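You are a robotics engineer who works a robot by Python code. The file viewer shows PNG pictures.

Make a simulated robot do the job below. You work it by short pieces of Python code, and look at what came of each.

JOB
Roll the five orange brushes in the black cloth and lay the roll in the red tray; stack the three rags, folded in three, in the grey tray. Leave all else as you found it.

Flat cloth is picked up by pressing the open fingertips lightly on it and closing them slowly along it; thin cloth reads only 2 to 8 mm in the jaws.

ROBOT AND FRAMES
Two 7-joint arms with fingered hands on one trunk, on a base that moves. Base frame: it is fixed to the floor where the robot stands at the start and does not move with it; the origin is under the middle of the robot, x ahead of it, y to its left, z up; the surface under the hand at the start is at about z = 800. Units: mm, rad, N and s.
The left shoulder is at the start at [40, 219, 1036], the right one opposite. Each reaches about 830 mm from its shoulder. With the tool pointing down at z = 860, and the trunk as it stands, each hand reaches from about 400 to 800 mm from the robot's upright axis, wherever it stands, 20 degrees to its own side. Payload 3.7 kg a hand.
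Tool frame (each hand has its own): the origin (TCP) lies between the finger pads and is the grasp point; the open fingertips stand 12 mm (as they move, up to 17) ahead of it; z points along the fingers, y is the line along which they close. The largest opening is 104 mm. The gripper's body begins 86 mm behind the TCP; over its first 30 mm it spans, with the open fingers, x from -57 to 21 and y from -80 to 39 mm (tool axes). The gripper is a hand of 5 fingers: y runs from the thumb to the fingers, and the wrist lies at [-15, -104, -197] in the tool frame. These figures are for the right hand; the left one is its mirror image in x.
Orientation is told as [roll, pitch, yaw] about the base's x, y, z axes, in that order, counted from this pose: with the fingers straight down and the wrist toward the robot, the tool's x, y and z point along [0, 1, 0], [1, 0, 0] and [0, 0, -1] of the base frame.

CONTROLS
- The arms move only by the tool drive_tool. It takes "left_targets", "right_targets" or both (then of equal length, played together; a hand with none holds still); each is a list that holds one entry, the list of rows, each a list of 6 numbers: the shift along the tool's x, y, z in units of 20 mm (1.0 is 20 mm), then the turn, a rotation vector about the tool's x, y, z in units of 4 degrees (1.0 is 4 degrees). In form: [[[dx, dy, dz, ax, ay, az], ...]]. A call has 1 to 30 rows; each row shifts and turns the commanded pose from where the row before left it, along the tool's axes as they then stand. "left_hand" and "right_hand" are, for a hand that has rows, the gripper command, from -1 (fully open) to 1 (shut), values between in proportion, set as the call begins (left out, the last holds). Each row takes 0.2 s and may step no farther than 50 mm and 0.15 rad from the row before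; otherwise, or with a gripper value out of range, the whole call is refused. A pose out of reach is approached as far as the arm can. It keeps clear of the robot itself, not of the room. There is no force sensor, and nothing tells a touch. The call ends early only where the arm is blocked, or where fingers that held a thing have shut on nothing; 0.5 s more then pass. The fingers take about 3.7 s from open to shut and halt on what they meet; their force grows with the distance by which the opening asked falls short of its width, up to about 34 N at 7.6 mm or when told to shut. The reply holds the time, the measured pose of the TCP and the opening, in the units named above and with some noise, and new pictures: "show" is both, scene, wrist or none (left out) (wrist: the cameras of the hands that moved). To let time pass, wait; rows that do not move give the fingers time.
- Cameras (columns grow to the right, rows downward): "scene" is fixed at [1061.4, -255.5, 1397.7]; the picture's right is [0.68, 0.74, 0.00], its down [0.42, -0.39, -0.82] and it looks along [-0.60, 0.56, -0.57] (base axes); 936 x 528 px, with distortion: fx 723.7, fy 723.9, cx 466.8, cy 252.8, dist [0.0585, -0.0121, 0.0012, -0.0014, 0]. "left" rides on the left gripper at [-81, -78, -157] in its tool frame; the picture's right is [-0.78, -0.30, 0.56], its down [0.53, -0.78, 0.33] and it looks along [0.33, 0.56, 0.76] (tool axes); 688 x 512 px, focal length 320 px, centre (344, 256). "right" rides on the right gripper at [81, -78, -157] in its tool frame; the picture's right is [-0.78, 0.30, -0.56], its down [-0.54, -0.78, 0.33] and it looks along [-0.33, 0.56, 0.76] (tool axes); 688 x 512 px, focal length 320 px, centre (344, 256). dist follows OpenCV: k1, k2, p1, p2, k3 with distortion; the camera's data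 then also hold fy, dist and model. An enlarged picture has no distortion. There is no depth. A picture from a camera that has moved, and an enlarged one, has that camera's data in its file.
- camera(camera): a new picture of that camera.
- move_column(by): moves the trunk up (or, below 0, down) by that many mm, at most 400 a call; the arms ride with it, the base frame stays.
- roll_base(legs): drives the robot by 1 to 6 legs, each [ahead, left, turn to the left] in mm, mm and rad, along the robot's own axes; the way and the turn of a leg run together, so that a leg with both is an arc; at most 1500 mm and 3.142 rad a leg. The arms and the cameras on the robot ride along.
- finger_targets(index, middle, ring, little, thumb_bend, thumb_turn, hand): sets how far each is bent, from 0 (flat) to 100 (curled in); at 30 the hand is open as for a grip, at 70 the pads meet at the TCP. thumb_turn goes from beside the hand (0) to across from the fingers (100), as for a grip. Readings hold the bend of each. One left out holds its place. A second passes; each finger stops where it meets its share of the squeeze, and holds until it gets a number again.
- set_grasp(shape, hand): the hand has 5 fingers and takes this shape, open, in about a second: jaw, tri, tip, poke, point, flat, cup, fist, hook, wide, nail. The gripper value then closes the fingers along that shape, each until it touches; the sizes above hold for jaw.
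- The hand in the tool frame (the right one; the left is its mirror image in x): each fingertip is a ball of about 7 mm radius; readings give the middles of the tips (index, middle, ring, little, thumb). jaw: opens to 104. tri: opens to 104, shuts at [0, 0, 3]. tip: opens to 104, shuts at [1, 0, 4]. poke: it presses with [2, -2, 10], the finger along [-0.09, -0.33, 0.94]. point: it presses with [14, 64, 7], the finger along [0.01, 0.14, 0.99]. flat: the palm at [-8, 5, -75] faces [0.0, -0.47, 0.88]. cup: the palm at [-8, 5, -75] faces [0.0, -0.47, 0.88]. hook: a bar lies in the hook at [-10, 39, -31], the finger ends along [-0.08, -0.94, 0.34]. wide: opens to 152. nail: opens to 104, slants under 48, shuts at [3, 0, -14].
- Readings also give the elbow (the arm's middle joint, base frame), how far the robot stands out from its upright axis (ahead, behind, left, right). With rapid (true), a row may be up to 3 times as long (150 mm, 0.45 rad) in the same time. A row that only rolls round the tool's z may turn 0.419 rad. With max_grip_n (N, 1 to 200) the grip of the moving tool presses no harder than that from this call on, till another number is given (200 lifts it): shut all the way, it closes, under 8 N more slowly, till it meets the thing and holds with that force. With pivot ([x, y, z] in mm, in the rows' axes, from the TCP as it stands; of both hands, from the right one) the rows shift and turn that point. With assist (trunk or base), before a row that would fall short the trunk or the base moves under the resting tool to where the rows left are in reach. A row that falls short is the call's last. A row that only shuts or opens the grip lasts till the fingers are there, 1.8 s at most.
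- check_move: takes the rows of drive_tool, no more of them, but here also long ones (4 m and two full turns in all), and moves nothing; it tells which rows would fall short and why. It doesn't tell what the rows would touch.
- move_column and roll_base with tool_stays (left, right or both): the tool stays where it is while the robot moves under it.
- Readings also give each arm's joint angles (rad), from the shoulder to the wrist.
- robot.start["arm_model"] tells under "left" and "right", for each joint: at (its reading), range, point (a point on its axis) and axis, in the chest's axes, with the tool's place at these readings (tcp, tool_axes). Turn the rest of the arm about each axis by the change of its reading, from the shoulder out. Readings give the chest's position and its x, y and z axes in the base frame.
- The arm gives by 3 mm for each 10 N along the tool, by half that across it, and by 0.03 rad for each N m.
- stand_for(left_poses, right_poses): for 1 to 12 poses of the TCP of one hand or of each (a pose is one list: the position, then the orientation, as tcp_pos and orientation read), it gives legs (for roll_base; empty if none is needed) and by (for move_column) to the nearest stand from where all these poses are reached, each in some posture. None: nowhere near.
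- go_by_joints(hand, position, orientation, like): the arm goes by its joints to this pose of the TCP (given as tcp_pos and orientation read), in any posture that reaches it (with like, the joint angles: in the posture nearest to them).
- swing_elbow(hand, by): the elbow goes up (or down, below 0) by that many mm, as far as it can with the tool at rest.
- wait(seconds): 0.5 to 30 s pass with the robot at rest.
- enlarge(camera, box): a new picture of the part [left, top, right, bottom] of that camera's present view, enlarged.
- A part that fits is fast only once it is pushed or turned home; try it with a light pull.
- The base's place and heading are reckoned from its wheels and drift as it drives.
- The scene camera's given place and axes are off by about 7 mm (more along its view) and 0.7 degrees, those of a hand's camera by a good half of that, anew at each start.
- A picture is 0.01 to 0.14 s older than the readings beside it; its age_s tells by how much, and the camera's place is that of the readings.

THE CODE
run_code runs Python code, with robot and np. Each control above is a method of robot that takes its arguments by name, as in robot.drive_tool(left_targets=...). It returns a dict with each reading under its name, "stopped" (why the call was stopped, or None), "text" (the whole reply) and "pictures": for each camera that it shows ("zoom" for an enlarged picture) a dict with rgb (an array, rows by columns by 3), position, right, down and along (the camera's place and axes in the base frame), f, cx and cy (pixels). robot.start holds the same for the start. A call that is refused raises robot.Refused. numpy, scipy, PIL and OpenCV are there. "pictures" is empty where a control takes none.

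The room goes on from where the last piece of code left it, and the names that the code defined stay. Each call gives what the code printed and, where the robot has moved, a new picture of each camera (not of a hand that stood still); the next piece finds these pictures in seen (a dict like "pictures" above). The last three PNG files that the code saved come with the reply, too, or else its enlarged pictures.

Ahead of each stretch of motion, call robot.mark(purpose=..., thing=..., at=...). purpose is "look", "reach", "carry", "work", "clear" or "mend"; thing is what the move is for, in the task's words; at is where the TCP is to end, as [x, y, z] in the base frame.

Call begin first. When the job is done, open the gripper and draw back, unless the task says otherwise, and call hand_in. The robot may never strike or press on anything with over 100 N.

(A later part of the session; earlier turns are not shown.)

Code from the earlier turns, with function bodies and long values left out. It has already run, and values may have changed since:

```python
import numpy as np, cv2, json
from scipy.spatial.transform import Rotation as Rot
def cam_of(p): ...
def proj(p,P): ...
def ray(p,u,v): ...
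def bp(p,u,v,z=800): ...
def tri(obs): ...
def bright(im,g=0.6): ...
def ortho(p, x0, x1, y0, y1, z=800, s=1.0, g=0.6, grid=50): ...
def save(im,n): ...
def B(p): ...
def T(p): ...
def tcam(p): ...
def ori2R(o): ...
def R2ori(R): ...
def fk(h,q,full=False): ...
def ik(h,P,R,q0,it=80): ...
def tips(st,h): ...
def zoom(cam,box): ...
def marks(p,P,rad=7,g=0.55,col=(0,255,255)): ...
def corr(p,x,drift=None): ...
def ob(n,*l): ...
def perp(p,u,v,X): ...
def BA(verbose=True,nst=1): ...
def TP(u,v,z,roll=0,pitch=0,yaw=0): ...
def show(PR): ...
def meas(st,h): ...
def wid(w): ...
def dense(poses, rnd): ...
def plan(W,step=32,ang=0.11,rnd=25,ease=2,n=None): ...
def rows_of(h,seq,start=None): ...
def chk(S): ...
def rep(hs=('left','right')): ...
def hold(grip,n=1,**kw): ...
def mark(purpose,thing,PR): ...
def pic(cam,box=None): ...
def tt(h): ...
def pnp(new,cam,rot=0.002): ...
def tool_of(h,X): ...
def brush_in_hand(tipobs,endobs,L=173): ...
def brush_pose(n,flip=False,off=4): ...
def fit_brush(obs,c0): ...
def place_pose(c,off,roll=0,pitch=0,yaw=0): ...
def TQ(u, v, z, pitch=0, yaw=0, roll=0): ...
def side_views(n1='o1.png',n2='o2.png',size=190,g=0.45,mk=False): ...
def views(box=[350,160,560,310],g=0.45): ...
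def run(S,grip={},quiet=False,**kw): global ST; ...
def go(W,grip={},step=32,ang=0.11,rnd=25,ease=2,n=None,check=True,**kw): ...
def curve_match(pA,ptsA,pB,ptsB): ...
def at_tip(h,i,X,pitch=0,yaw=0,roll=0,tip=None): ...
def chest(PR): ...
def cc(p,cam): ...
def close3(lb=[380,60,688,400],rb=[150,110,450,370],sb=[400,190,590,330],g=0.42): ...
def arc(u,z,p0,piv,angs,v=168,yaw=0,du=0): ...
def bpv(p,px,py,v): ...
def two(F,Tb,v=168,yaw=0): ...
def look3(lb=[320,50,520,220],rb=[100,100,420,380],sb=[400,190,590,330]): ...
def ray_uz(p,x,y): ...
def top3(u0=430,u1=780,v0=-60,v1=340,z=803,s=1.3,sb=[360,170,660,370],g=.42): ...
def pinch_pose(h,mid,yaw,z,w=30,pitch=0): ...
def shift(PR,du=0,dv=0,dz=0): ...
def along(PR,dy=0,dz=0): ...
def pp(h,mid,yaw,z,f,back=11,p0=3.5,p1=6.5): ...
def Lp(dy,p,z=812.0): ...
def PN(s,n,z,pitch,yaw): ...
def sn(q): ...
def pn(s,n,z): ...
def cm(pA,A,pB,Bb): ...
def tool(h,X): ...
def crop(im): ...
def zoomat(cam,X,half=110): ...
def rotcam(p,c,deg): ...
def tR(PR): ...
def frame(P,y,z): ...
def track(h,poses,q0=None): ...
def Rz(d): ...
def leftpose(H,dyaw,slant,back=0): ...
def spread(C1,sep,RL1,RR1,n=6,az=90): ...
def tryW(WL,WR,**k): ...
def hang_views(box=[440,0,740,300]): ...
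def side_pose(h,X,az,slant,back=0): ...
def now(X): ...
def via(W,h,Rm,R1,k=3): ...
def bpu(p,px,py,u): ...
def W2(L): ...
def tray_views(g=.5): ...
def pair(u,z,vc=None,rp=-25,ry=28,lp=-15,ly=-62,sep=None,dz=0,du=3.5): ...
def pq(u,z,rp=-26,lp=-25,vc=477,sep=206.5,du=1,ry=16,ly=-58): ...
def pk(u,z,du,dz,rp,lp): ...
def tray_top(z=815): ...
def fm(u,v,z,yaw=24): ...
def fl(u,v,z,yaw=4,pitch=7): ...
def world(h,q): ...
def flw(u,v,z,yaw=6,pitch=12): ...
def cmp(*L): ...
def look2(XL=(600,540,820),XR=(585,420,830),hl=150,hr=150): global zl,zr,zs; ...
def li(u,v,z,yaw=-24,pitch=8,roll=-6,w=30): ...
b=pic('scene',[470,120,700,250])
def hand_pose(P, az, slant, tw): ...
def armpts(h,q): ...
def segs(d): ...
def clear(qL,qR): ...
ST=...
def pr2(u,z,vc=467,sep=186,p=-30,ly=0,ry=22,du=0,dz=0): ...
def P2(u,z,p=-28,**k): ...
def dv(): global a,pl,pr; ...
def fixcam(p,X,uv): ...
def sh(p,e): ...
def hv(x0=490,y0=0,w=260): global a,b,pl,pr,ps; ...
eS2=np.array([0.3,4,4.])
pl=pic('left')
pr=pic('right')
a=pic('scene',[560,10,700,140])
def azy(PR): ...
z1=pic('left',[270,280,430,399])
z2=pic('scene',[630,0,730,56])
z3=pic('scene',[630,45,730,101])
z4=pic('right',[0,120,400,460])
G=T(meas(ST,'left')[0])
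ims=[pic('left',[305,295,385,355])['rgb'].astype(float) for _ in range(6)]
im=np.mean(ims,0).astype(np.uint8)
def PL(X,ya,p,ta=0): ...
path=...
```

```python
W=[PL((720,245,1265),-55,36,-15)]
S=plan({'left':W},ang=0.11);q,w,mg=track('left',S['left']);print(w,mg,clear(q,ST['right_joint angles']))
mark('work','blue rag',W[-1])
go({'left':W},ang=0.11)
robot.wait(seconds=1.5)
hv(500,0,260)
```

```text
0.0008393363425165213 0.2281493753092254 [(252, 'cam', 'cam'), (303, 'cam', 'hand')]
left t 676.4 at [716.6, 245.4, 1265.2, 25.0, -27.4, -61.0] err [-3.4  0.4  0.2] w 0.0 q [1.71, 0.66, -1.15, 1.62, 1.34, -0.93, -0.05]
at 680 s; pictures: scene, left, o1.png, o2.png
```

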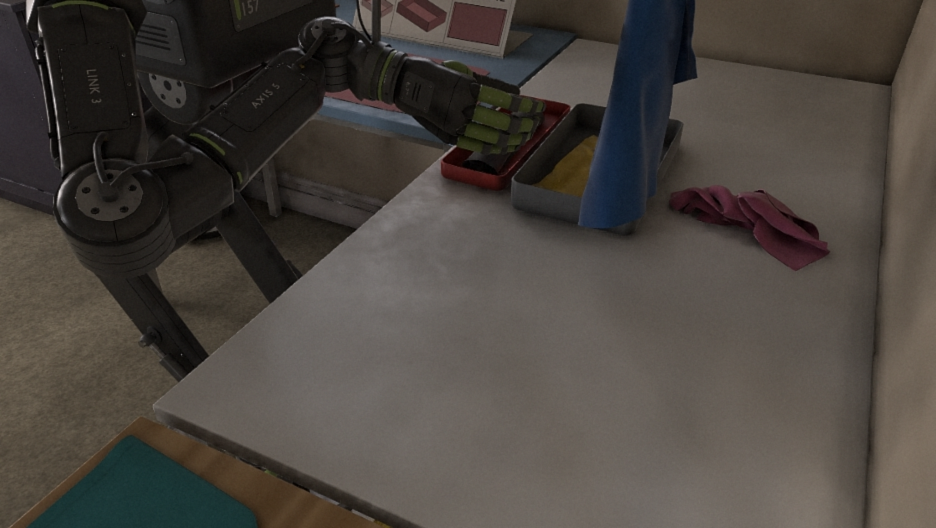

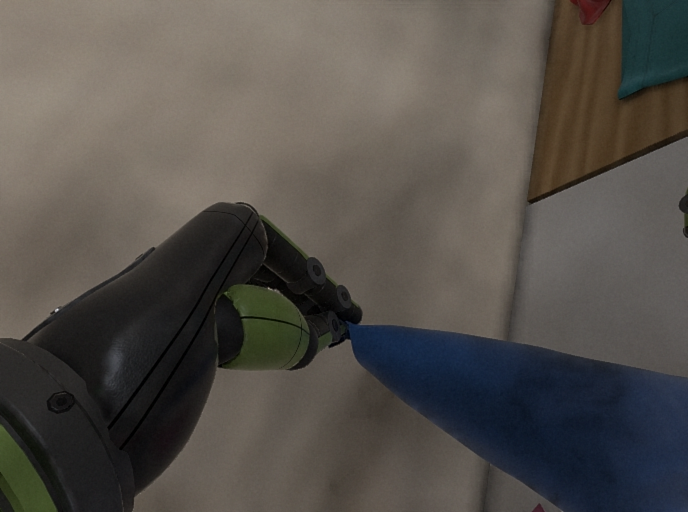

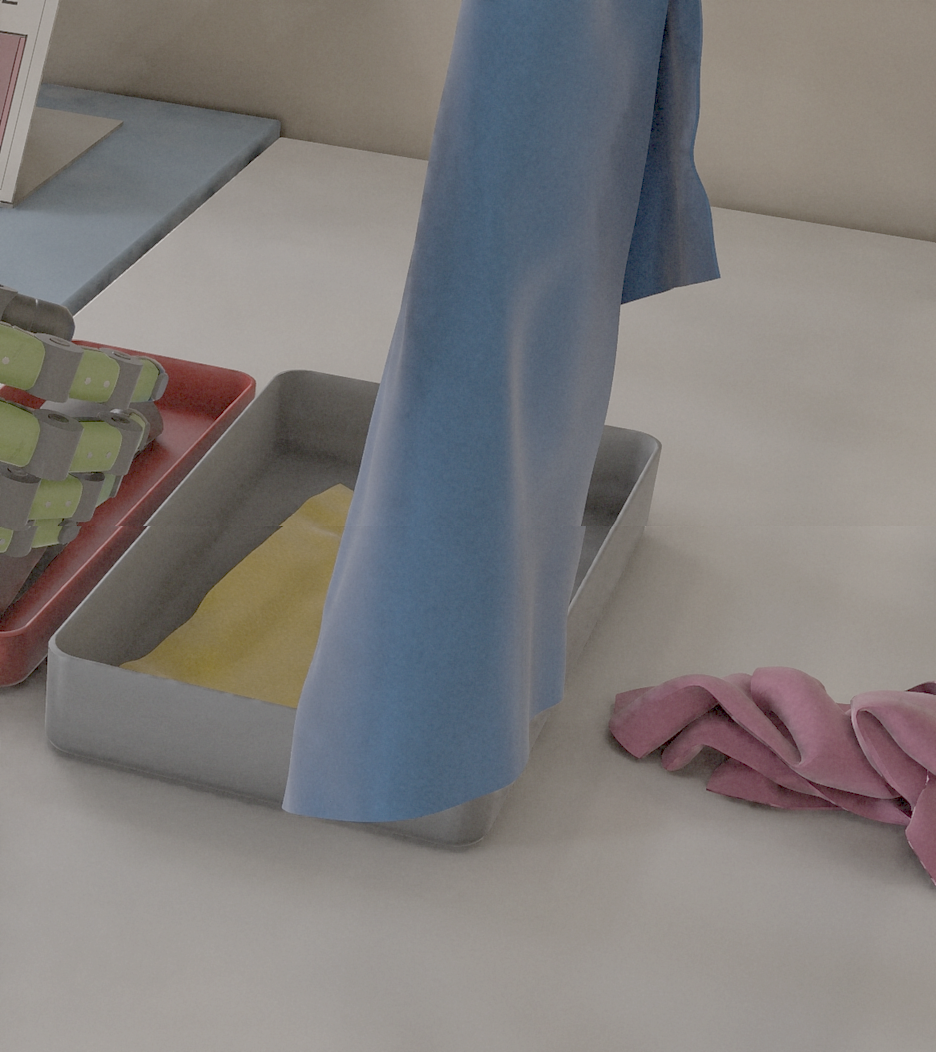

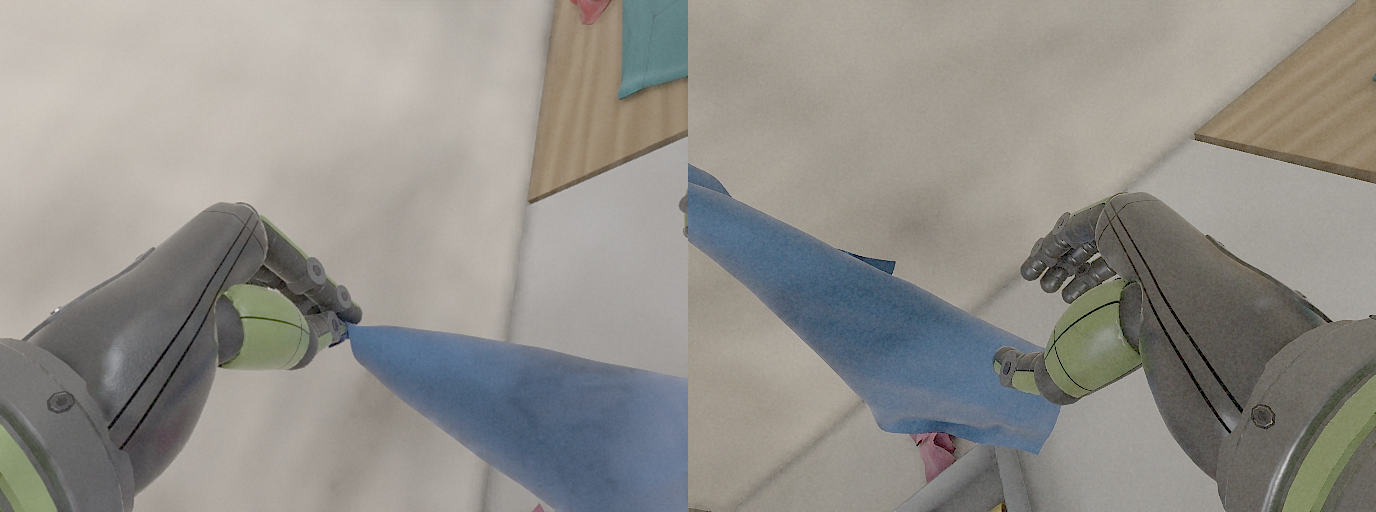

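```python
C1=tri([(pr,895-688,262),(sh(a,eS2),720,277)]);print('corner',C1)
for X in [(700,235,1265),(670,235,1265),(650,235,1265)]:
  for ya,p,t in [(-50,36,-100),(-55,36,-115),(-65,36,-110),(-45,40,-115)]:
    W=[PL(((720+X[0])/2,240,1265),ya,p,(t-15)/2),PL(X,ya,p,t)]
    S=plan({'left':W});q,w,mg=track('left',S['left'])
    print(X,ya,p,t,round(w,2),q.round(2),clear(q,ST['right_joint angles'])[0],chk(S)['text'][:60].replace('\n',' '))
```

```text
corner (array([ 783.34290146,  242.36254358, 1092.20917016]), [0.8, 0.8])
(700, 235, 1265) -50 36 -100 0.0 [ 1.63  0.53 -0.98  1.15  1.97 -1.18 -0.06] (332, 'hand', 'cam') every row is in reach left fingertips at the last pose, as n
(700, 235, 1265) -55 36 -115 0.0 [ 1.69  0.42 -1.    0.89  2.07 -1.38 -0.19] (337, 'hand', 'hand') every row is in reach left fingertips at the last pose, as n
(700, 235, 1265) -65 36 -110 0.0 [ 1.66  0.41 -0.97  0.85  2.14 -1.39 -0.41] (336, 'hand', 'hand') every row is in reach left fingertips at the last pose, as n
(700, 235, 1265) -45 40 -115 0.0 [ 1.67  0.46 -1.    0.98  2.02 -1.32  0.04] (336, 'hand', 'hand') every row is in reach left fingertips at the last pose, as n
(670, 235, 1265) -50 36 -100 0.0 [ 1.61  0.61 -0.98  1.33  1.97 -1.14  0.04] (312, 'hand', 'cam') every row is in reach left fingertips at the last pose, as n
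(670, 235, 1265) -55 36 -115 0.0 [ 1.66  0.52 -1.    1.11  2.08 -1.32 -0.08] (319, 'hand', 'cam') every row is in reach left fingertips at the last pose, as n
(670, 235, 1265) -65 36 -110 0.0 [ 1.62  0.51 -0.97  1.08  2.15 -1.32 -0.3 ] (319, 'hand', 'cam') every row is in reach left fingertips at the last pose, as n
(670, 235, 1265) -45 40 -115 0.0 [ 1.64  0.55 -1.    1.18  2.02 -1.28  0.15] (318, 'hand', 'cam') every row is in reach left fingertips at the last pose, as n
(650, 235, 1265) -50 36 -100 0.0 [ 1.6   0.66 -0.98  1.43  1.96 -1.12  0.1 ] (299, 'hand', 'cam') every row is in reach left fingertips at the last pose, as n
(650, 235, 1265) -55 36 -115 0.0 [ 1.64  0.57 -1.    1.23  2.08 -1.29 -0.01] (306, 'hand', 'cam') every row is in reach left fingertips at the last pose, as n
(650, 235, 1265) -65 36 -110 0.0 [ 1.6   0.57 -0.96  1.21  2.16 -1.28 -0.24] (306, 'hand', 'cam') every row is in reach left fingertips at the last pose, as n
(650, 235, 1265) -45 40 -115 0.0 [ 1.63  0.6  -1.    1.29  2.02 -1.25  0.21] (306, 'hand', 'cam') every row is in reach left fingertips at the last pose, as n
at 682 s; pictures: scene
```

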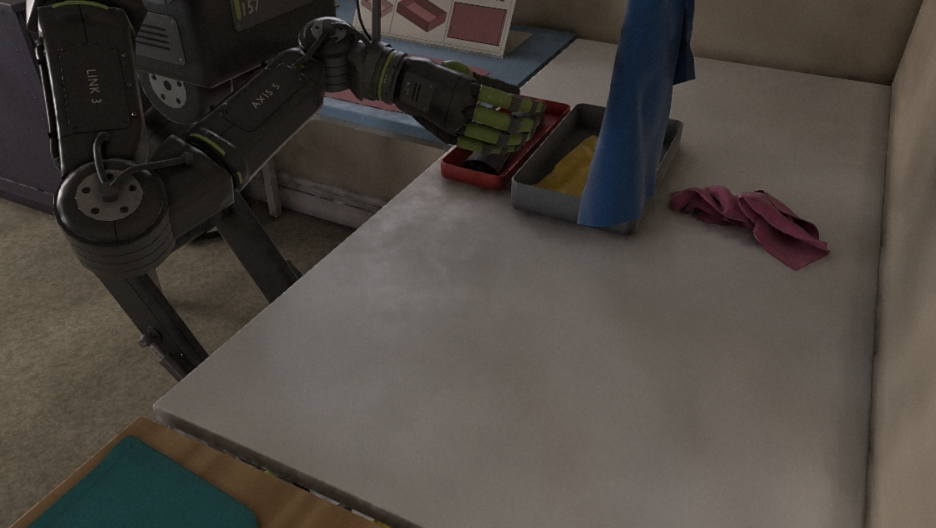

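```python
W=[PL((712,245,1270),-57,37,-62),PL((702,245,1274),-58,38,-110)]
mark('work','blue rag',W[-1])
go({'left':W},ang=0.10)
robot.wait(seconds=1.5)
hv(500,0,260)
```

```text
left t 684.6 at [698.9, 245.4, 1274.9, -31.6, -22.6, -51.5] err [-3.1  0.4  0.9] w 0.0 q [1.66, 0.46, -0.95, 0.93, 2.1, -1.35, -0.24]
at 688 s; pictures: scene, left, o1.png, o2.png
```

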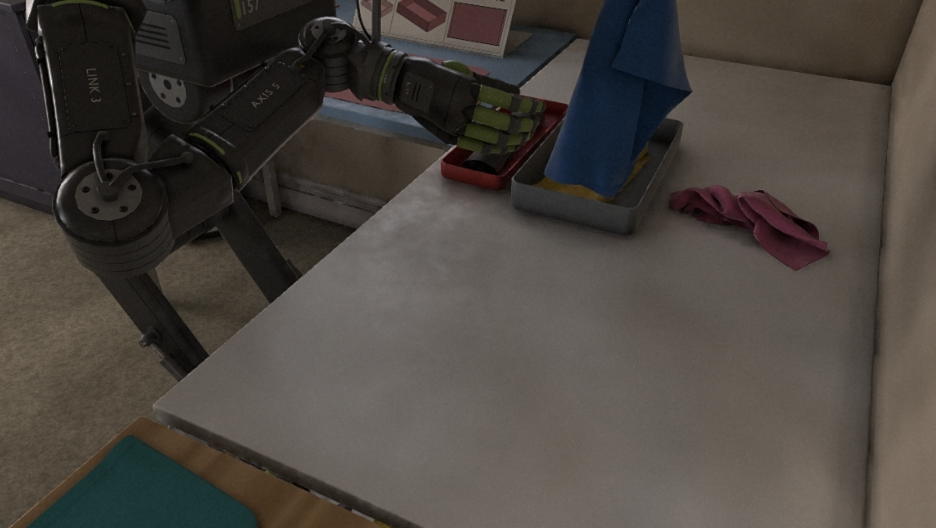

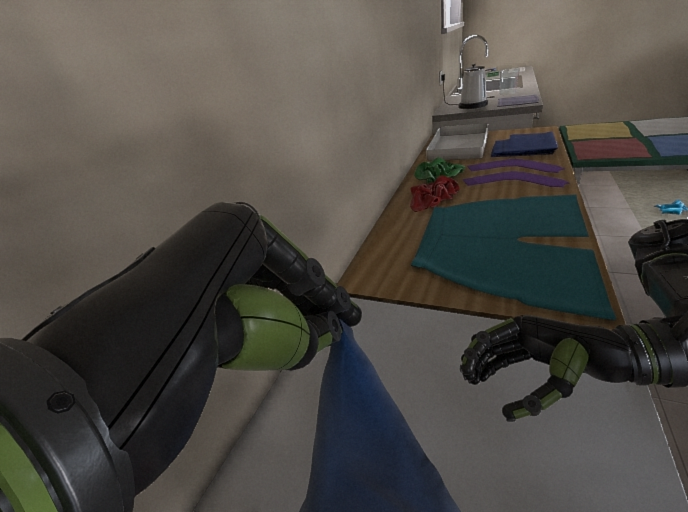

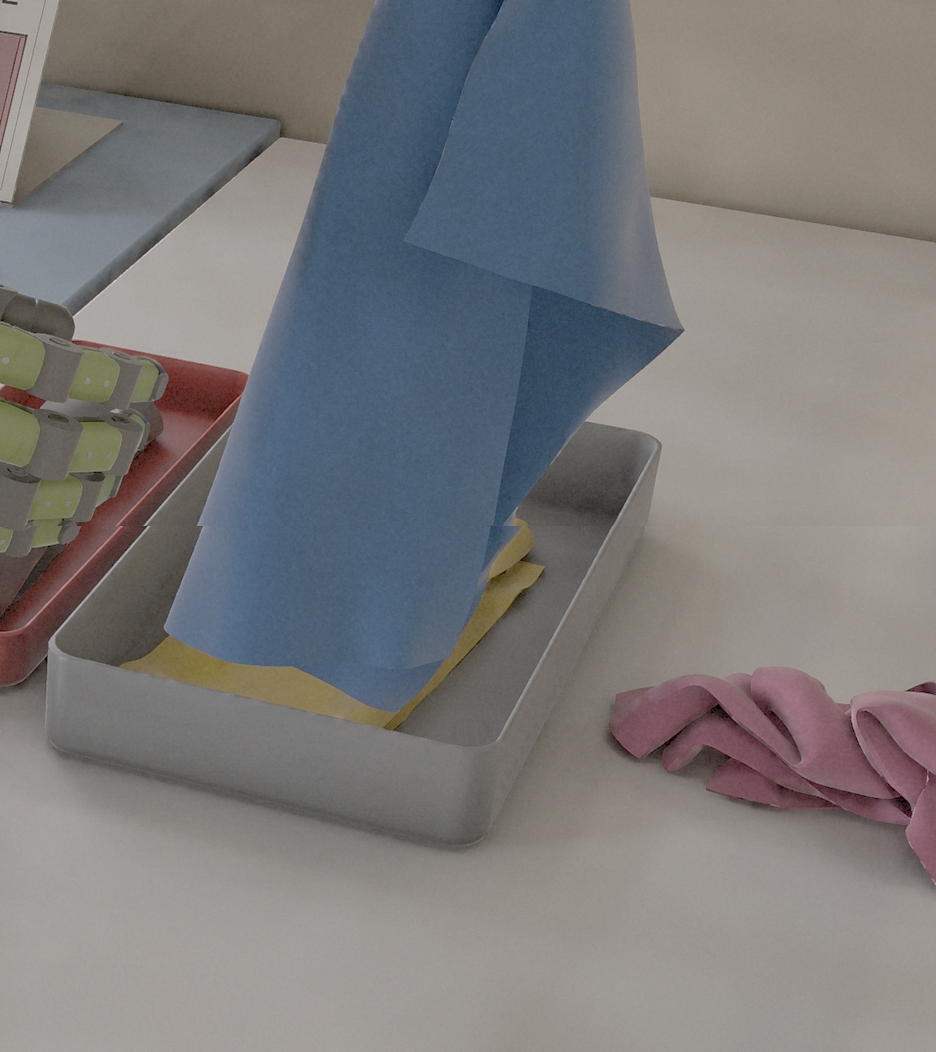

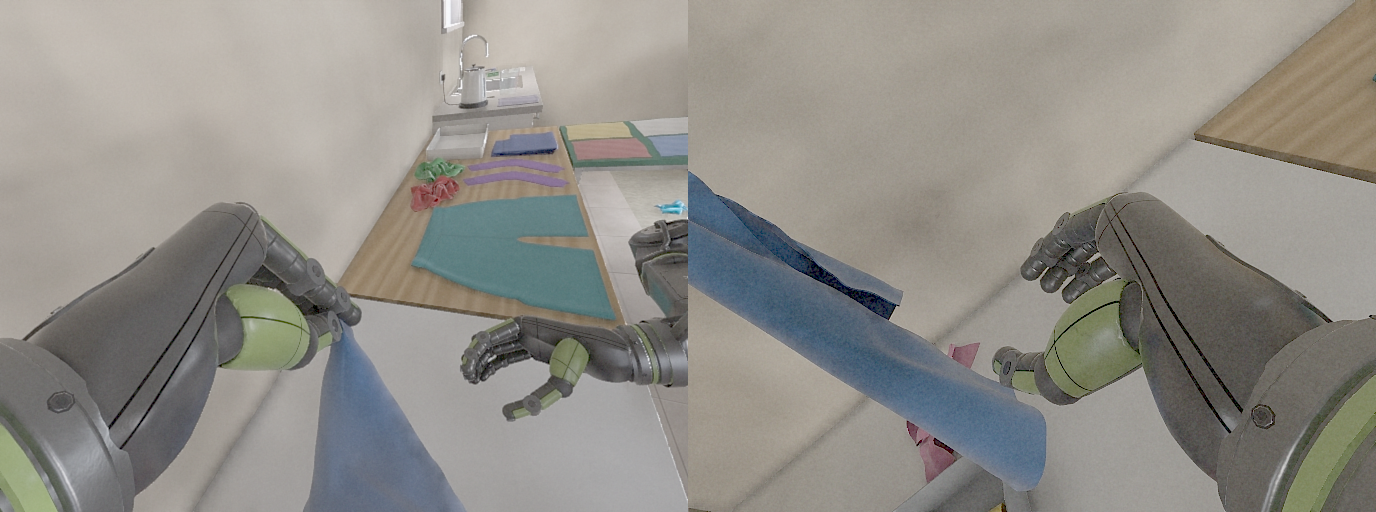

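```python
z1=pic('right',[0,150,260,343]);save(bright(z1['rgb'],.35),'o1.png')
z2=pic('scene',[570,0,710,79]);z3=pic('scene',[570,50,710,129]);save(np.vstack([bright(z2['rgb'],.35),bright(z3['rgb'],.35)]),'o2.png')
A=sh(a,eS2)
pts=np.array([bpv(A,405,239,v) for v in (180,200,220,240,260)]);print(pts.round(),proj(z1,pts).round())
pts=np.array([bpv(A,684,330,v) for v in (200,220,240,260,280,300)]);print(pts.round(),proj(z1,pts).round())
```

```text
[[ 696.  180. 1109.]
 [ 691.  200. 1101.]
 [ 685.  220. 1094.]
 [ 680.  240. 1087.]
 [ 674.  260. 1079.]] [[622. 278.]
 [593. 345.]
 [564. 410.]
 [535. 475.]
 [507. 539.]]
[[ 782.  200. 1088.]
 [ 779.  220. 1081.]
 [ 776.  240. 1073.]
 [ 772.  260. 1065.]
 [ 769.  280. 1057.]
 [ 766.  300. 1050.]] [[633. 238.]
 [612. 286.]
 [591. 332.]
 [571. 378.]
 [551. 422.]
 [531. 466.]]
at 693 s; pictures: o1.png, o2.png
```

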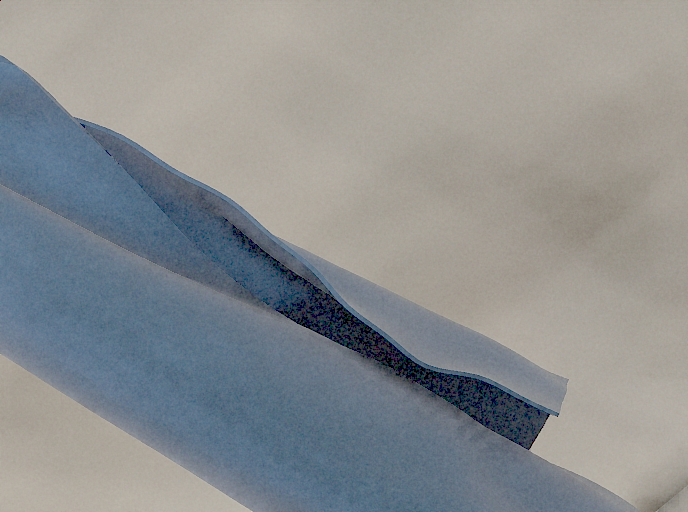

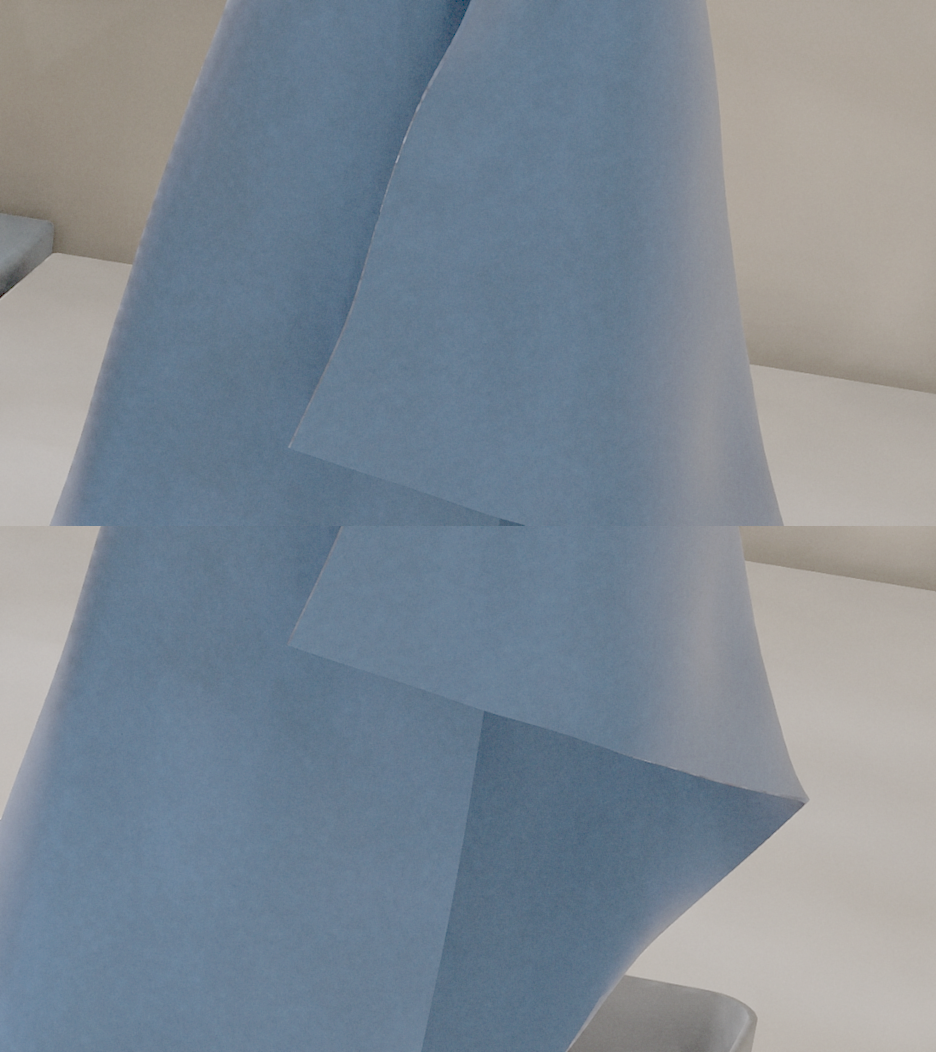

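```python
Z=sh(z2,eS2)
poly=np.array([(80,120),(130,140),(170,170),(220,195),(265,230),(305,262),(335,297),(380,333),(425,365),(480,378),(520,397),(558,414),(596,431)],float)
dp=np.vstack([np.linspace(poly[i],poly[i+1],40) for i in range(len(poly)-1)])
E=[]
for uv in [(470,0),(440,60),(410,125),(385,200),(360,290),(345,330),(320,385),(290,447)]:
    vs=np.arange(190,290,.25);X=np.array([bpv(Z,*uv,v) for v in vs]);U=proj(z1,X)
    d=np.linalg.norm(U[:,None]-dp[None],axis=2).min(1);k=d.argmin();E.append(X[k]);print(uv,X[k].round(1),U[k].round(),d[k].round(1))
# silhouette of the other wing as seen from the right camera
for uv in [(380,362),(470,417),(530,450)]:
    o,d=ray(z1,*uv);print(uv,[np.round(o+d*(u-o[0])/d[0]).tolist() for u in (640,660,685,710)])
print('near side of wing (scene)',[bpv(sh(a,eS2),305,225,v).round() for v in (220,240,260)])
print(ST['right_fingertips'],ST['right_width'])
print(np.round(proj(pr,tt('right'))))
```

```text
(470, 0) [ 703.1  236.2 1169.2] [304. 262.] 0.6
(440, 60) [ 699.   237.8 1158.2] [334. 297.] 0.5
(410, 125) [ 695.6  237.  1146.8] [371. 325.] 0.3
(385, 200) [ 693.1  236.5 1133.5] [413. 356.] 0.6
(360, 290) [ 692.1  231.5 1118.9] [469. 375.] 0.3
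(345, 330) [ 691.   229.  1112.3] [494. 384.] 0.2
(320, 385) [ 688.6  226.  1102.9] [526. 400.] 0.4
(290, 447) [ 685.7  222.  1092.3] [563. 416.] 0.6
(380, 362) [[640.0, 206.0, 1150.0], [660.0, 220.0, 1146.0], [685.0, 238.0, 1140.0], [710.0, 256.0, 1135.0]]
(470, 417) [[640.0, 207.0, 1128.0], [660.0, 221.0, 1120.0], [685.0, 238.0, 1112.0], [710.0, 256.0, 1103.0]]
(530, 450) [[640.0, 206.0, 1111.0], [660.0, 220.0, 1103.0], [685.0, 237.0, 1091.0], [710.0, 255.0, 1080.0]]
near side of wing (scene) [array([ 651.,  220., 1093.]), array([ 644.,  240., 1085.]), array([ 638.,  260., 1078.])]
[[6.2, 29.6, 4.0], [-10.3, 28.8, 4.4], [-27.0, 29.9, -0.6], [-42.4, 32.3, -12.0], [-0.4, -29.8, 3.7]] 45.0
[[342. 269.]
 [361. 283.]
 [385. 292.]
 [414. 296.]
 [319. 361.]]
at 693 s; pictures: none, as the robot has not moved
```

```python
def thumb_pose(X,az,sl,w,h='right'):
    P,R=side_pose(h,X,az,sl);return (P-R@np.array([0,-(w/2+7),3.7]),R)
W=[thumb_pose((660,203,1068),56,16,36),thumb_pose((692,235,1069),58,16,36)]
S=plan({'right':W},step=20);q,w,mg=track('right',S['right']);print(show(W[-1]),w,mg,clear(ST['left_joint angles'],q))
mark('reach','blue rag',thumb_pose((699,240,1106),58,16,0))
go({'right':W},{'right':36},step=20)
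def rv():
    global pr,z1,z2
    pr=pic('right');z1=pic('right',[200,200,460,393]);z2=pic('scene',[560,10,720,100])
    save(bright(z1['rgb'],.35),'o1.png');save(bright(z2['rgb'],.4),'o2.png')
rv()
```

```text
[711.3, 218.7, 1070.0, 74.0, 0.0, -32.0] 0.0007101373898505996 0.19592765796920286 [(233, 'hand', 'cam'), (269, 'hand', 'hand')]
right t 696.1 at [709.8, 218.2, 1070.8, 74.1, 0.2, -32.2] err [-1.5 -0.6  0.8] w 35.0 q [1.01, 0.43, -1.18, 1.86, -0.02, -1.03, 2.52]
at 697 s; pictures: scene, right, o1.png, o2.png
```

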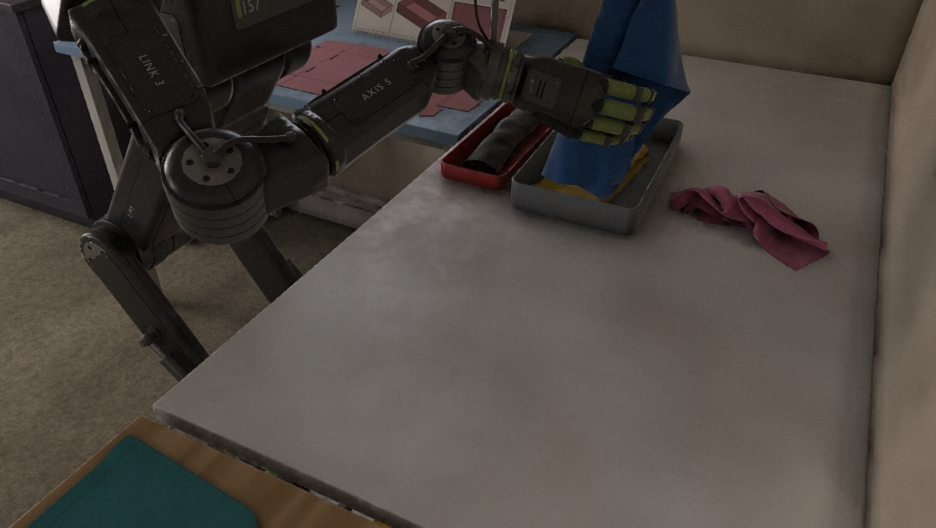

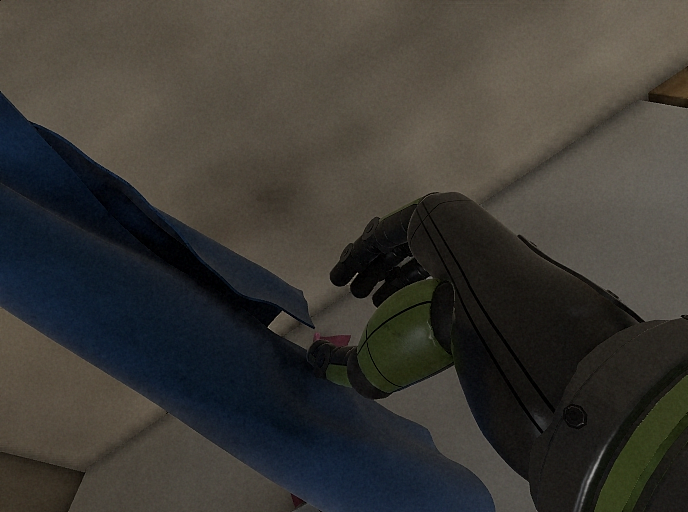

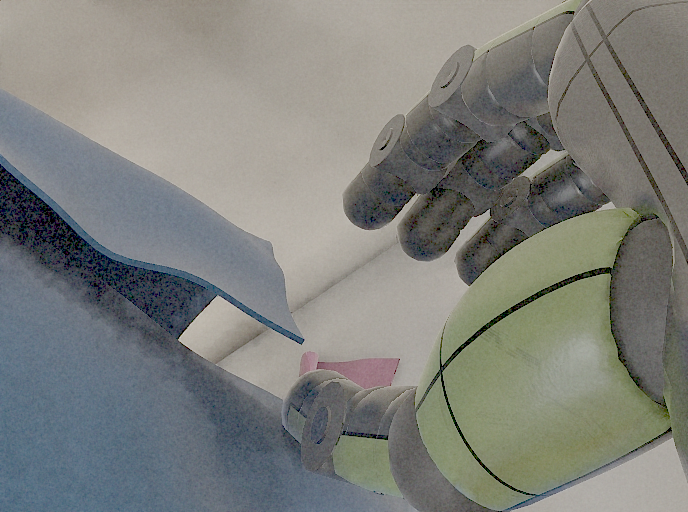

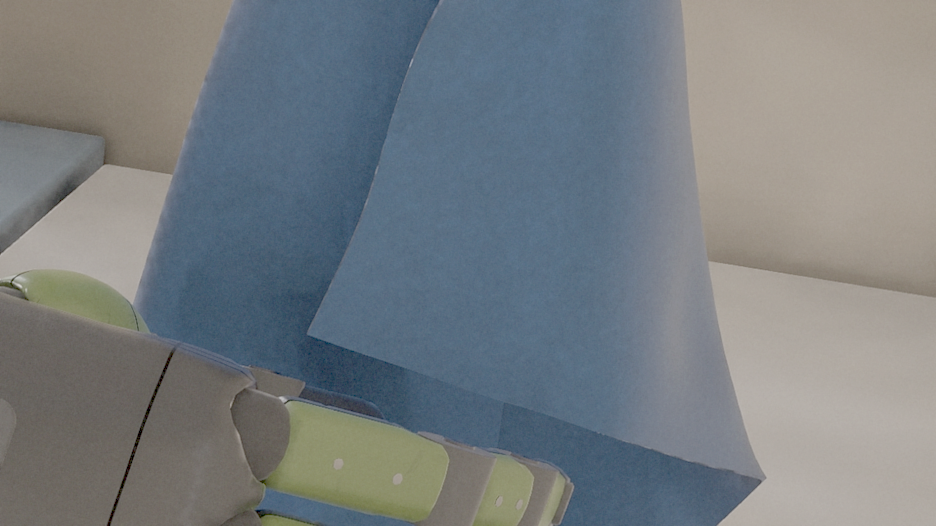

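```python
Z=sh(z2,eS2)
C1,e=tri([(z1,303,343),(Z,308,334)]);print(C1,e)
poly=np.array([(0,160),(50,208),(95,247),(130,262),(180,273),(220,293),(260,318),(303,343),(330,358)],float)
dp=np.vstack([np.linspace(poly[i],poly[i+1],40) for i in range(len(poly)-1)])
for uv in [(385,135),(372,190),(355,235),(330,290),(308,334)]:
    vs=np.arange(190,290,.25);X=np.array([bpv(Z,*uv,v) for v in vs]);U=proj(z1,X)
    d=np.linalg.norm(U[:,None]-dp[None],axis=2).min(1);k=d.argmin();print(uv,X[k].round(1),U[k].round(),d[k].round(1))
poly=np.array([(303,343),(290,312),(283,275),(272,245)],float)
dp=np.vstack([np.linspace(poly[i],poly[i+1],40) for i in range(len(poly)-1)])
for uv in [(360,353),(420,375),(500,402),(600,432)]:
    vs=np.arange(190,290,.25);X=np.array([bpv(Z,*uv,v) for v in vs]);U=proj(z1,X)
    d=np.linalg.norm(U[:,None]-dp[None],axis=2).min(1);k=d.argmin();print('low',uv,X[k].round(1),U[k].round(),d[k].round(1))
print(tt('right').round(1),proj(z1,tt('right')).round())
print(proj(z1,[(699,240,1085),(699,240,1095),(699,240,1106)]).round())
```

```text
[ 684.83414002  221.97727082 1092.06551307] [0.2, 0.2]
(385, 135) [ 691.6  236.  1130. ] [ 98. 249.] 0.7
(372, 190) [ 691.5  232.  1120. ] [156. 267.] 0.7
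(355, 235) [ 690.3  228.2 1111.8] [204. 285.] 0.5
(330, 290) [ 687.5  225.  1100.9] [258. 317.] 0.2
(308, 334) [ 684.9  222.  1092.3] [301. 342.] 0.5
low (360, 353) [ 695.1  225.8 1088.8] [294. 321.] 0.5
low (420, 375) [ 707.   230.  1084.9] [288. 300.] 0.3
low (500, 402) [ 723.   234.5 1080.6] [281. 271.] 0.4
low (600, 432) [ 742.6  241.2 1075.5] [271. 244.] 1.9
[[ 733.2  209.1 1075.9]
 [ 730.5  204.5 1059.1]
 [ 727.3  198.3 1044.3]
 [ 720.6  183.9 1032.9]
 [ 689.4  234.4 1069.7]] [[372. 197.]
 [429. 233.]
 [485. 260.]
 [563. 272.]
 [324. 407.]]
[[254. 351.]
 [221. 328.]
 [182. 301.]]
at 697 s; pictures: none, as the robot has not moved
```

```python
W=[thumb_pose((698,242,1082),58,16,36),thumb_pose((700.5,242,1104),58,16,36)]
go({'right':W},step=12)
rv();print(tt('right').round(1))
```

```text
right t 698.1 at [718.4, 224.5, 1106.3, 74.1, 0.2, -32.1] err [-1.4 -1.2  1.3] w 35.0 q [1.08, 0.39, -1.14, 1.84, 0.07, -1.07, 2.46]
[[ 741.8  215.5 1111.4]
 [ 739.1  210.9 1094.6]
 [ 735.9  204.7 1079.8]
 [ 729.2  190.3 1068.4]
 [ 698.   240.7 1105.2]]
at 698 s; pictures: scene, right, o1.png, o2.png
```

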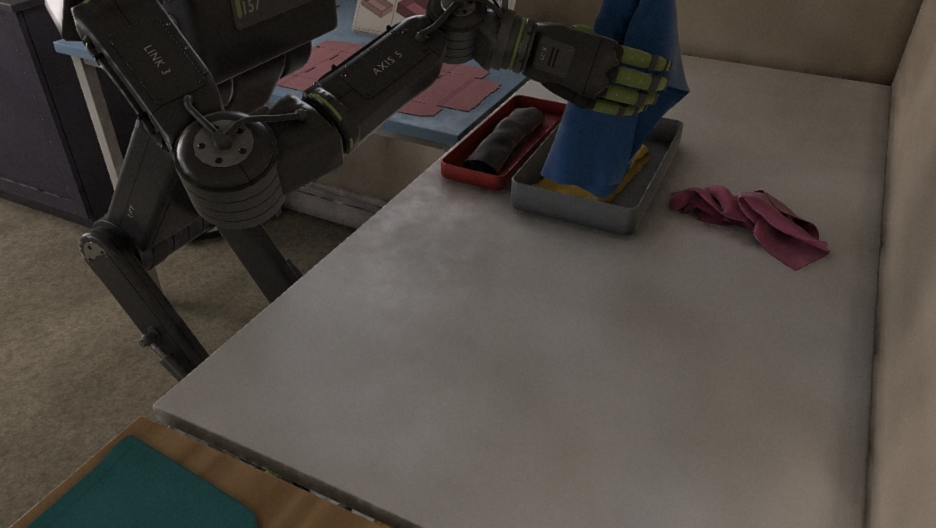

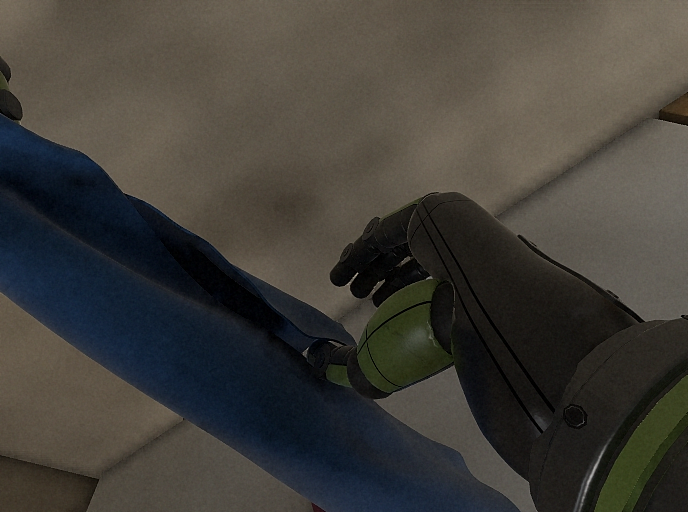

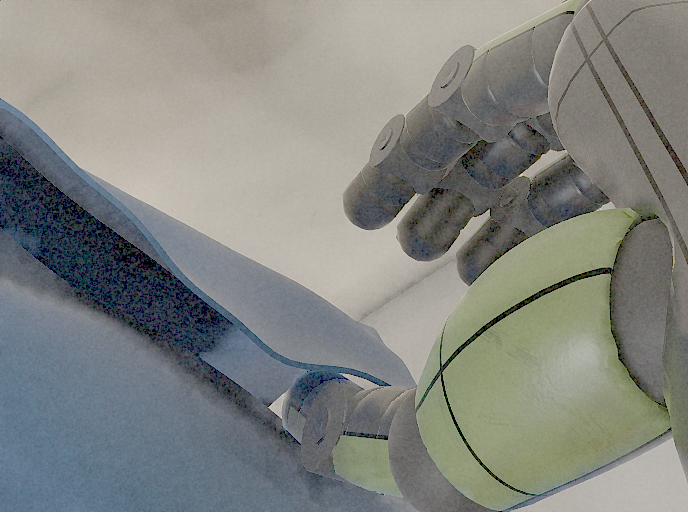

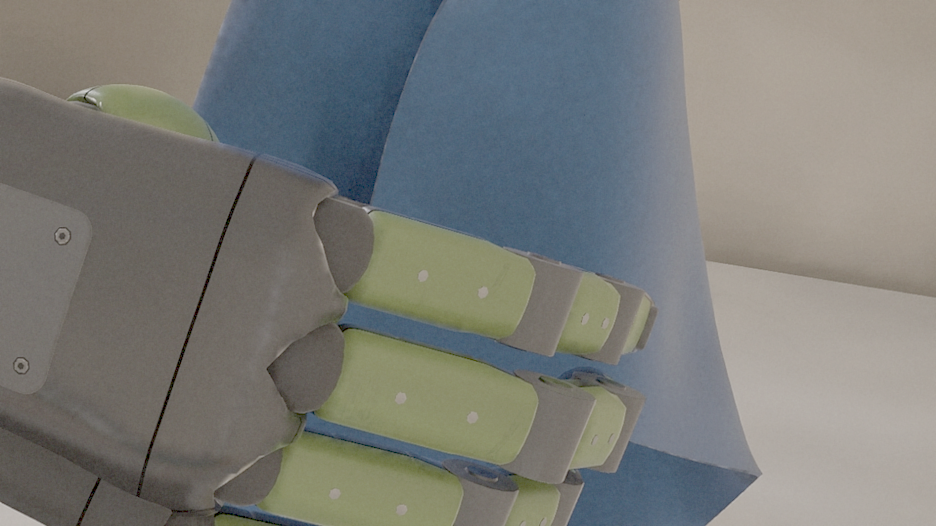

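```python
W=[side_pose('right',(707,235,1105),56,16)]
S=plan({'right':W},n=7,ease=0);S['right']+= [S['right'][-1]]*3
run(S,{'right':0},max_grip_n=20)
rv();print(tt('right').round(1),ST['right_fingertips'])
```

```text
right t 700.7 at [705.2, 234.3, 1106.0, 74.2, 0.2, -34.0] err [-1.8 -0.7  1. ] w 0.0 q [1.08, 0.36, -1.16, 1.88, 0.02, -1.16, 2.5]
[[ 710.9  236.9 1110.6]
 [ 708.7  233.5 1094.5]
 [ 700.9  228.7 1080.1]
 [ 694.   214.  1067.4]
 [ 700.5  241.7 1104.1]] [[5.9, 3.3, 3.8], [-10.7, 3.4, 4.3], [-26.8, -0.3, 0.3], [-43.4, 2.2, -11.8], [-0.9, -8.0, 3.9]]
at 702 s; pictures: scene, right, o1.png, o2.png
```

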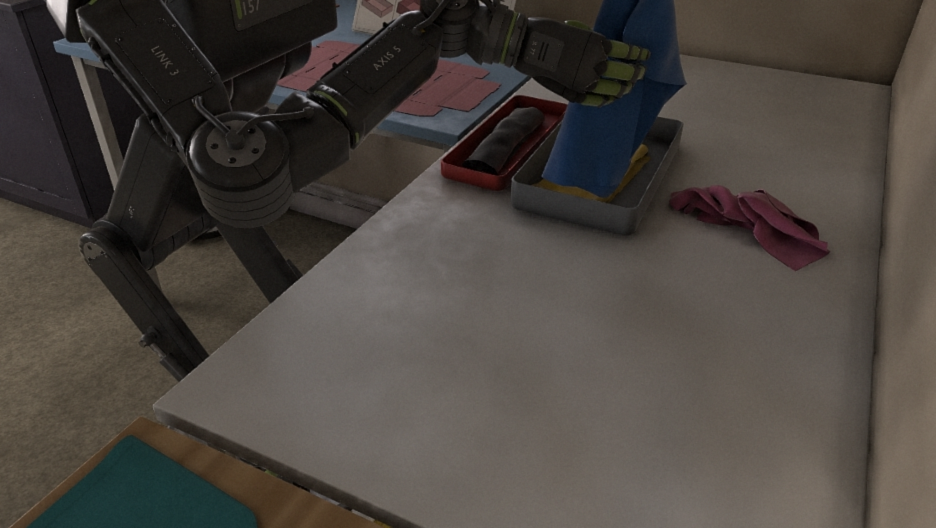

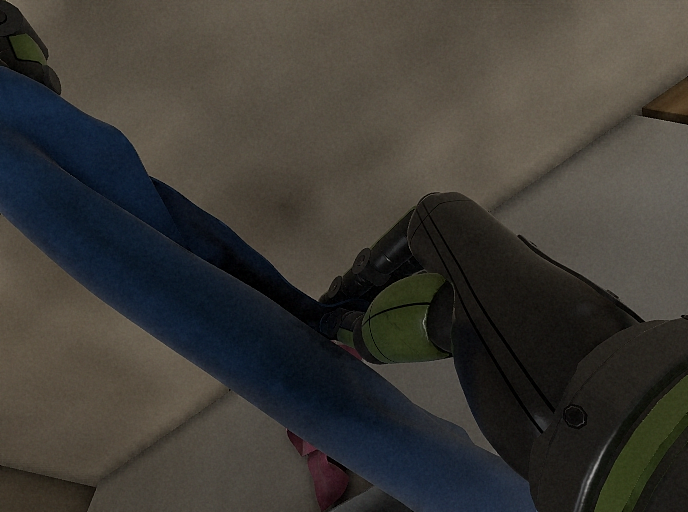

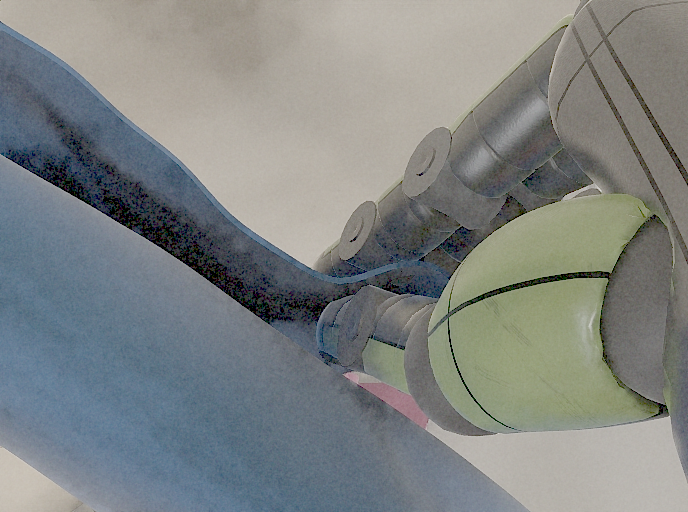

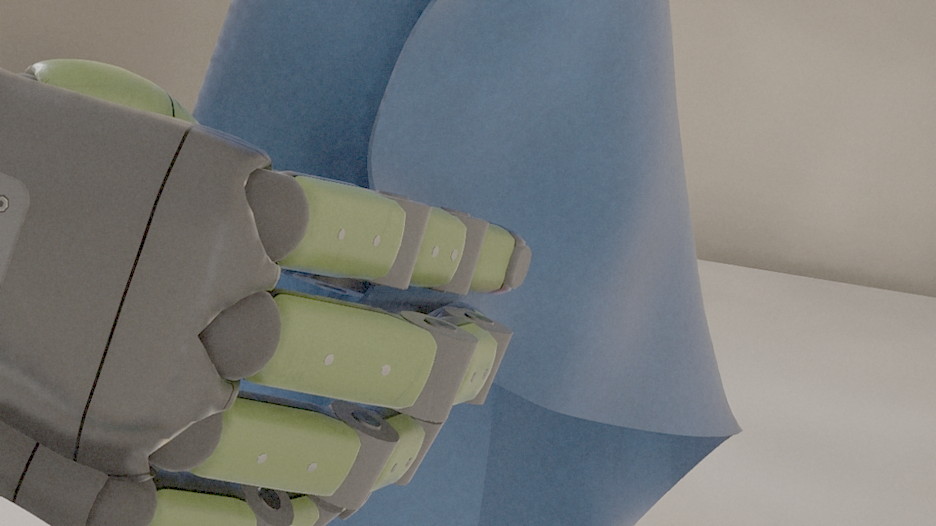

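```python
WL=[PL((700,275,1262),-75,35,-85),PL((697,312,1245),-95,33,-55),PL((693,340,1228),-115,34,-25),PL((690,352,1220),-130,36,0)]
WR=[side_pose('right',(703,205,1118),62,22),side_pose('right',(700,183,1140),72,32),TP(695,175,1178,30,-22,14),TP(690,175,1220,0,-35,22)]
S,t=tryW(WL,WR,ang=.11);print(len(S['left']),t)
qL=np.array(ST['left_joint angles']);qR=np.array(ST['right_joint angles'])
for i,(A_,B_) in enumerate(zip(S['left'],S['right'])):
    qL,e1=ik('left',*chest(A_),qL);qR,e2=ik('right',*chest(B_),qR)
    print(i,round(np.linalg.norm(A_[0]-B_[0])),round(e1,2),round(e2,2),clear(qL,qR))
```

```text
23 every row is in reach
0 168 0.0 0.0 [(210, 'hand', 'cam'), (232, 'hand', 'hand')]
1 165 0.0 0.0 [(211, 'hand', 'cam'), (232, 'hand', 'hand')]
2 162 0.0 0.0 [(215, 'hand', 'cam'), (234, 'hand', 'hand')]
3 160 0.0 0.0 [(220, 'hand', 'cam'), (237, 'hand', 'hand')]
4 160 0.0 0.0 [(226, 'hand', 'cam'), (240, 'hand', 'hand')]
5 159 0.0 0.0 [(231, 'hand', 'cam'), (243, 'hand', 'hand')]
6 159 0.0 0.0 [(235, 'hand', 'cam'), (245, 'hand', 'hand')]
7 160 0.0 0.0 [(240, 'hand', 'cam'), (249, 'hand', 'hand')]
8 162 0.0 0.0 [(245, 'hand', 'cam'), (252, 'hand', 'hand')]
9 165 0.0 0.0 [(251, 'hand', 'cam'), (256, 'hand', 'hand')]
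10 166 0.0 0.0 [(253, 'hand', 'cam'), (257, 'hand', 'hand')]
11 165 0.0 0.0 [(254, 'hand', 'cam'), (255, 'hand', 'hand')]
12 166 0.0 0.0 [(254, 'hand', 'hand'), (255, 'hand', 'cam')]
13 167 0.0 0.0 [(253, 'hand', 'hand'), (256, 'hand', 'cam')]
14 168 0.0 0.0 [(252, 'hand', 'hand'), (258, 'hand', 'cam')]
15 170 0.0 0.0 [(252, 'hand', 'hand'), (261, 'hand', 'cam')]
16 172 0.0 0.0 [(250, 'hand', 'hand'), (262, 'hand', 'cam')]
17 172 0.0 0.0 [(243, 'hand', 'hand'), (255, 'hand', 'cam')]
18 172 0.0 0.0 [(236, 'hand', 'hand'), (247, 'hand', 'cam')]
19 173 0.0 0.0 [(229, 'hand', 'hand'), (240, 'hand', 'cam')]
20 175 0.0 0.0 [(222, 'hand', 'hand'), (233, 'hand', 'cam')]
21 176 0.0 0.0 [(218, 'hand', 'hand'), (229, 'hand', 'cam')]
22 177 0.0 0.0 [(215, 'hand', 'hand'), (226, 'hand', 'cam')]
at 702 s; pictures: scene
```

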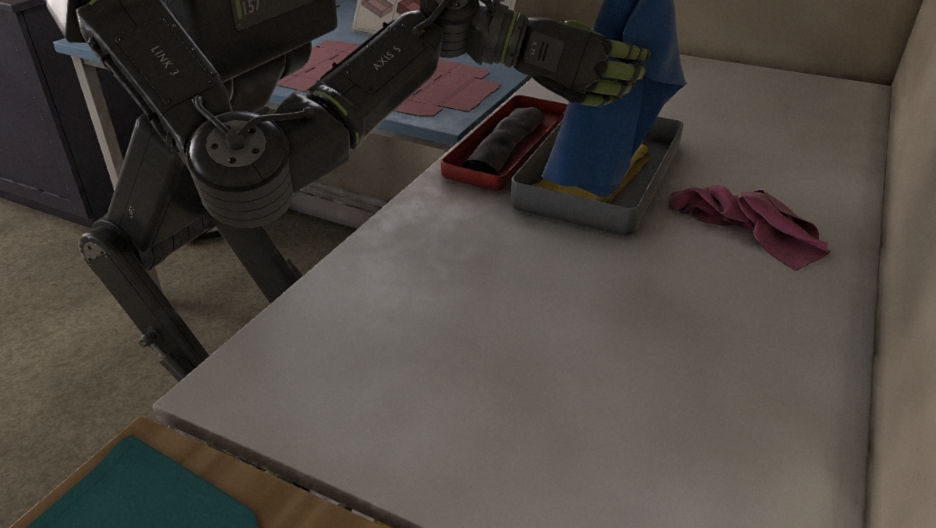

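```python
WL=[PL((700,275,1268),-75,35,-85),PL((697,312,1257),-95,33,-55),PL((693,340,1243),-115,35,-25),PL((690,350,1232),-130,38,0)]
WR=[side_pose('right',(703,205,1124),62,22),side_pose('right',(700,183,1152),72,32),TP(695,175,1192,30,-22,14),TP(690,176,1232,0,-37,22)]
S,t=tryW(WL,WR,ang=.11);print(t)
mark('work','blue rag',WR[-1])
go({'left':WL,'right':WR},ang=.11)
robot.wait(seconds=1.0)
hv(500,0,260)
```

```text
every row is in reach
left t 706.5 at [687.2, 350.3, 1231.9, 31.2, 23.4, -123.3] err [-2.8  0.3 -0.1] w 0.0 q [1.75, 0.56, -1.01, 1.22, 1.73, -1.76, -1.65]
right t 706.5 at [688.3, 175.9, 1233.2, 0.2, -37.1, 21.5] err [-1.7 -0.1  1.2] w 0.0 q [1.77, 0.54, -1.37, 1.89, 0.7, -1.12, 1.16]
at 708 s; pictures: scene, right, left, o1.png, o2.png
```

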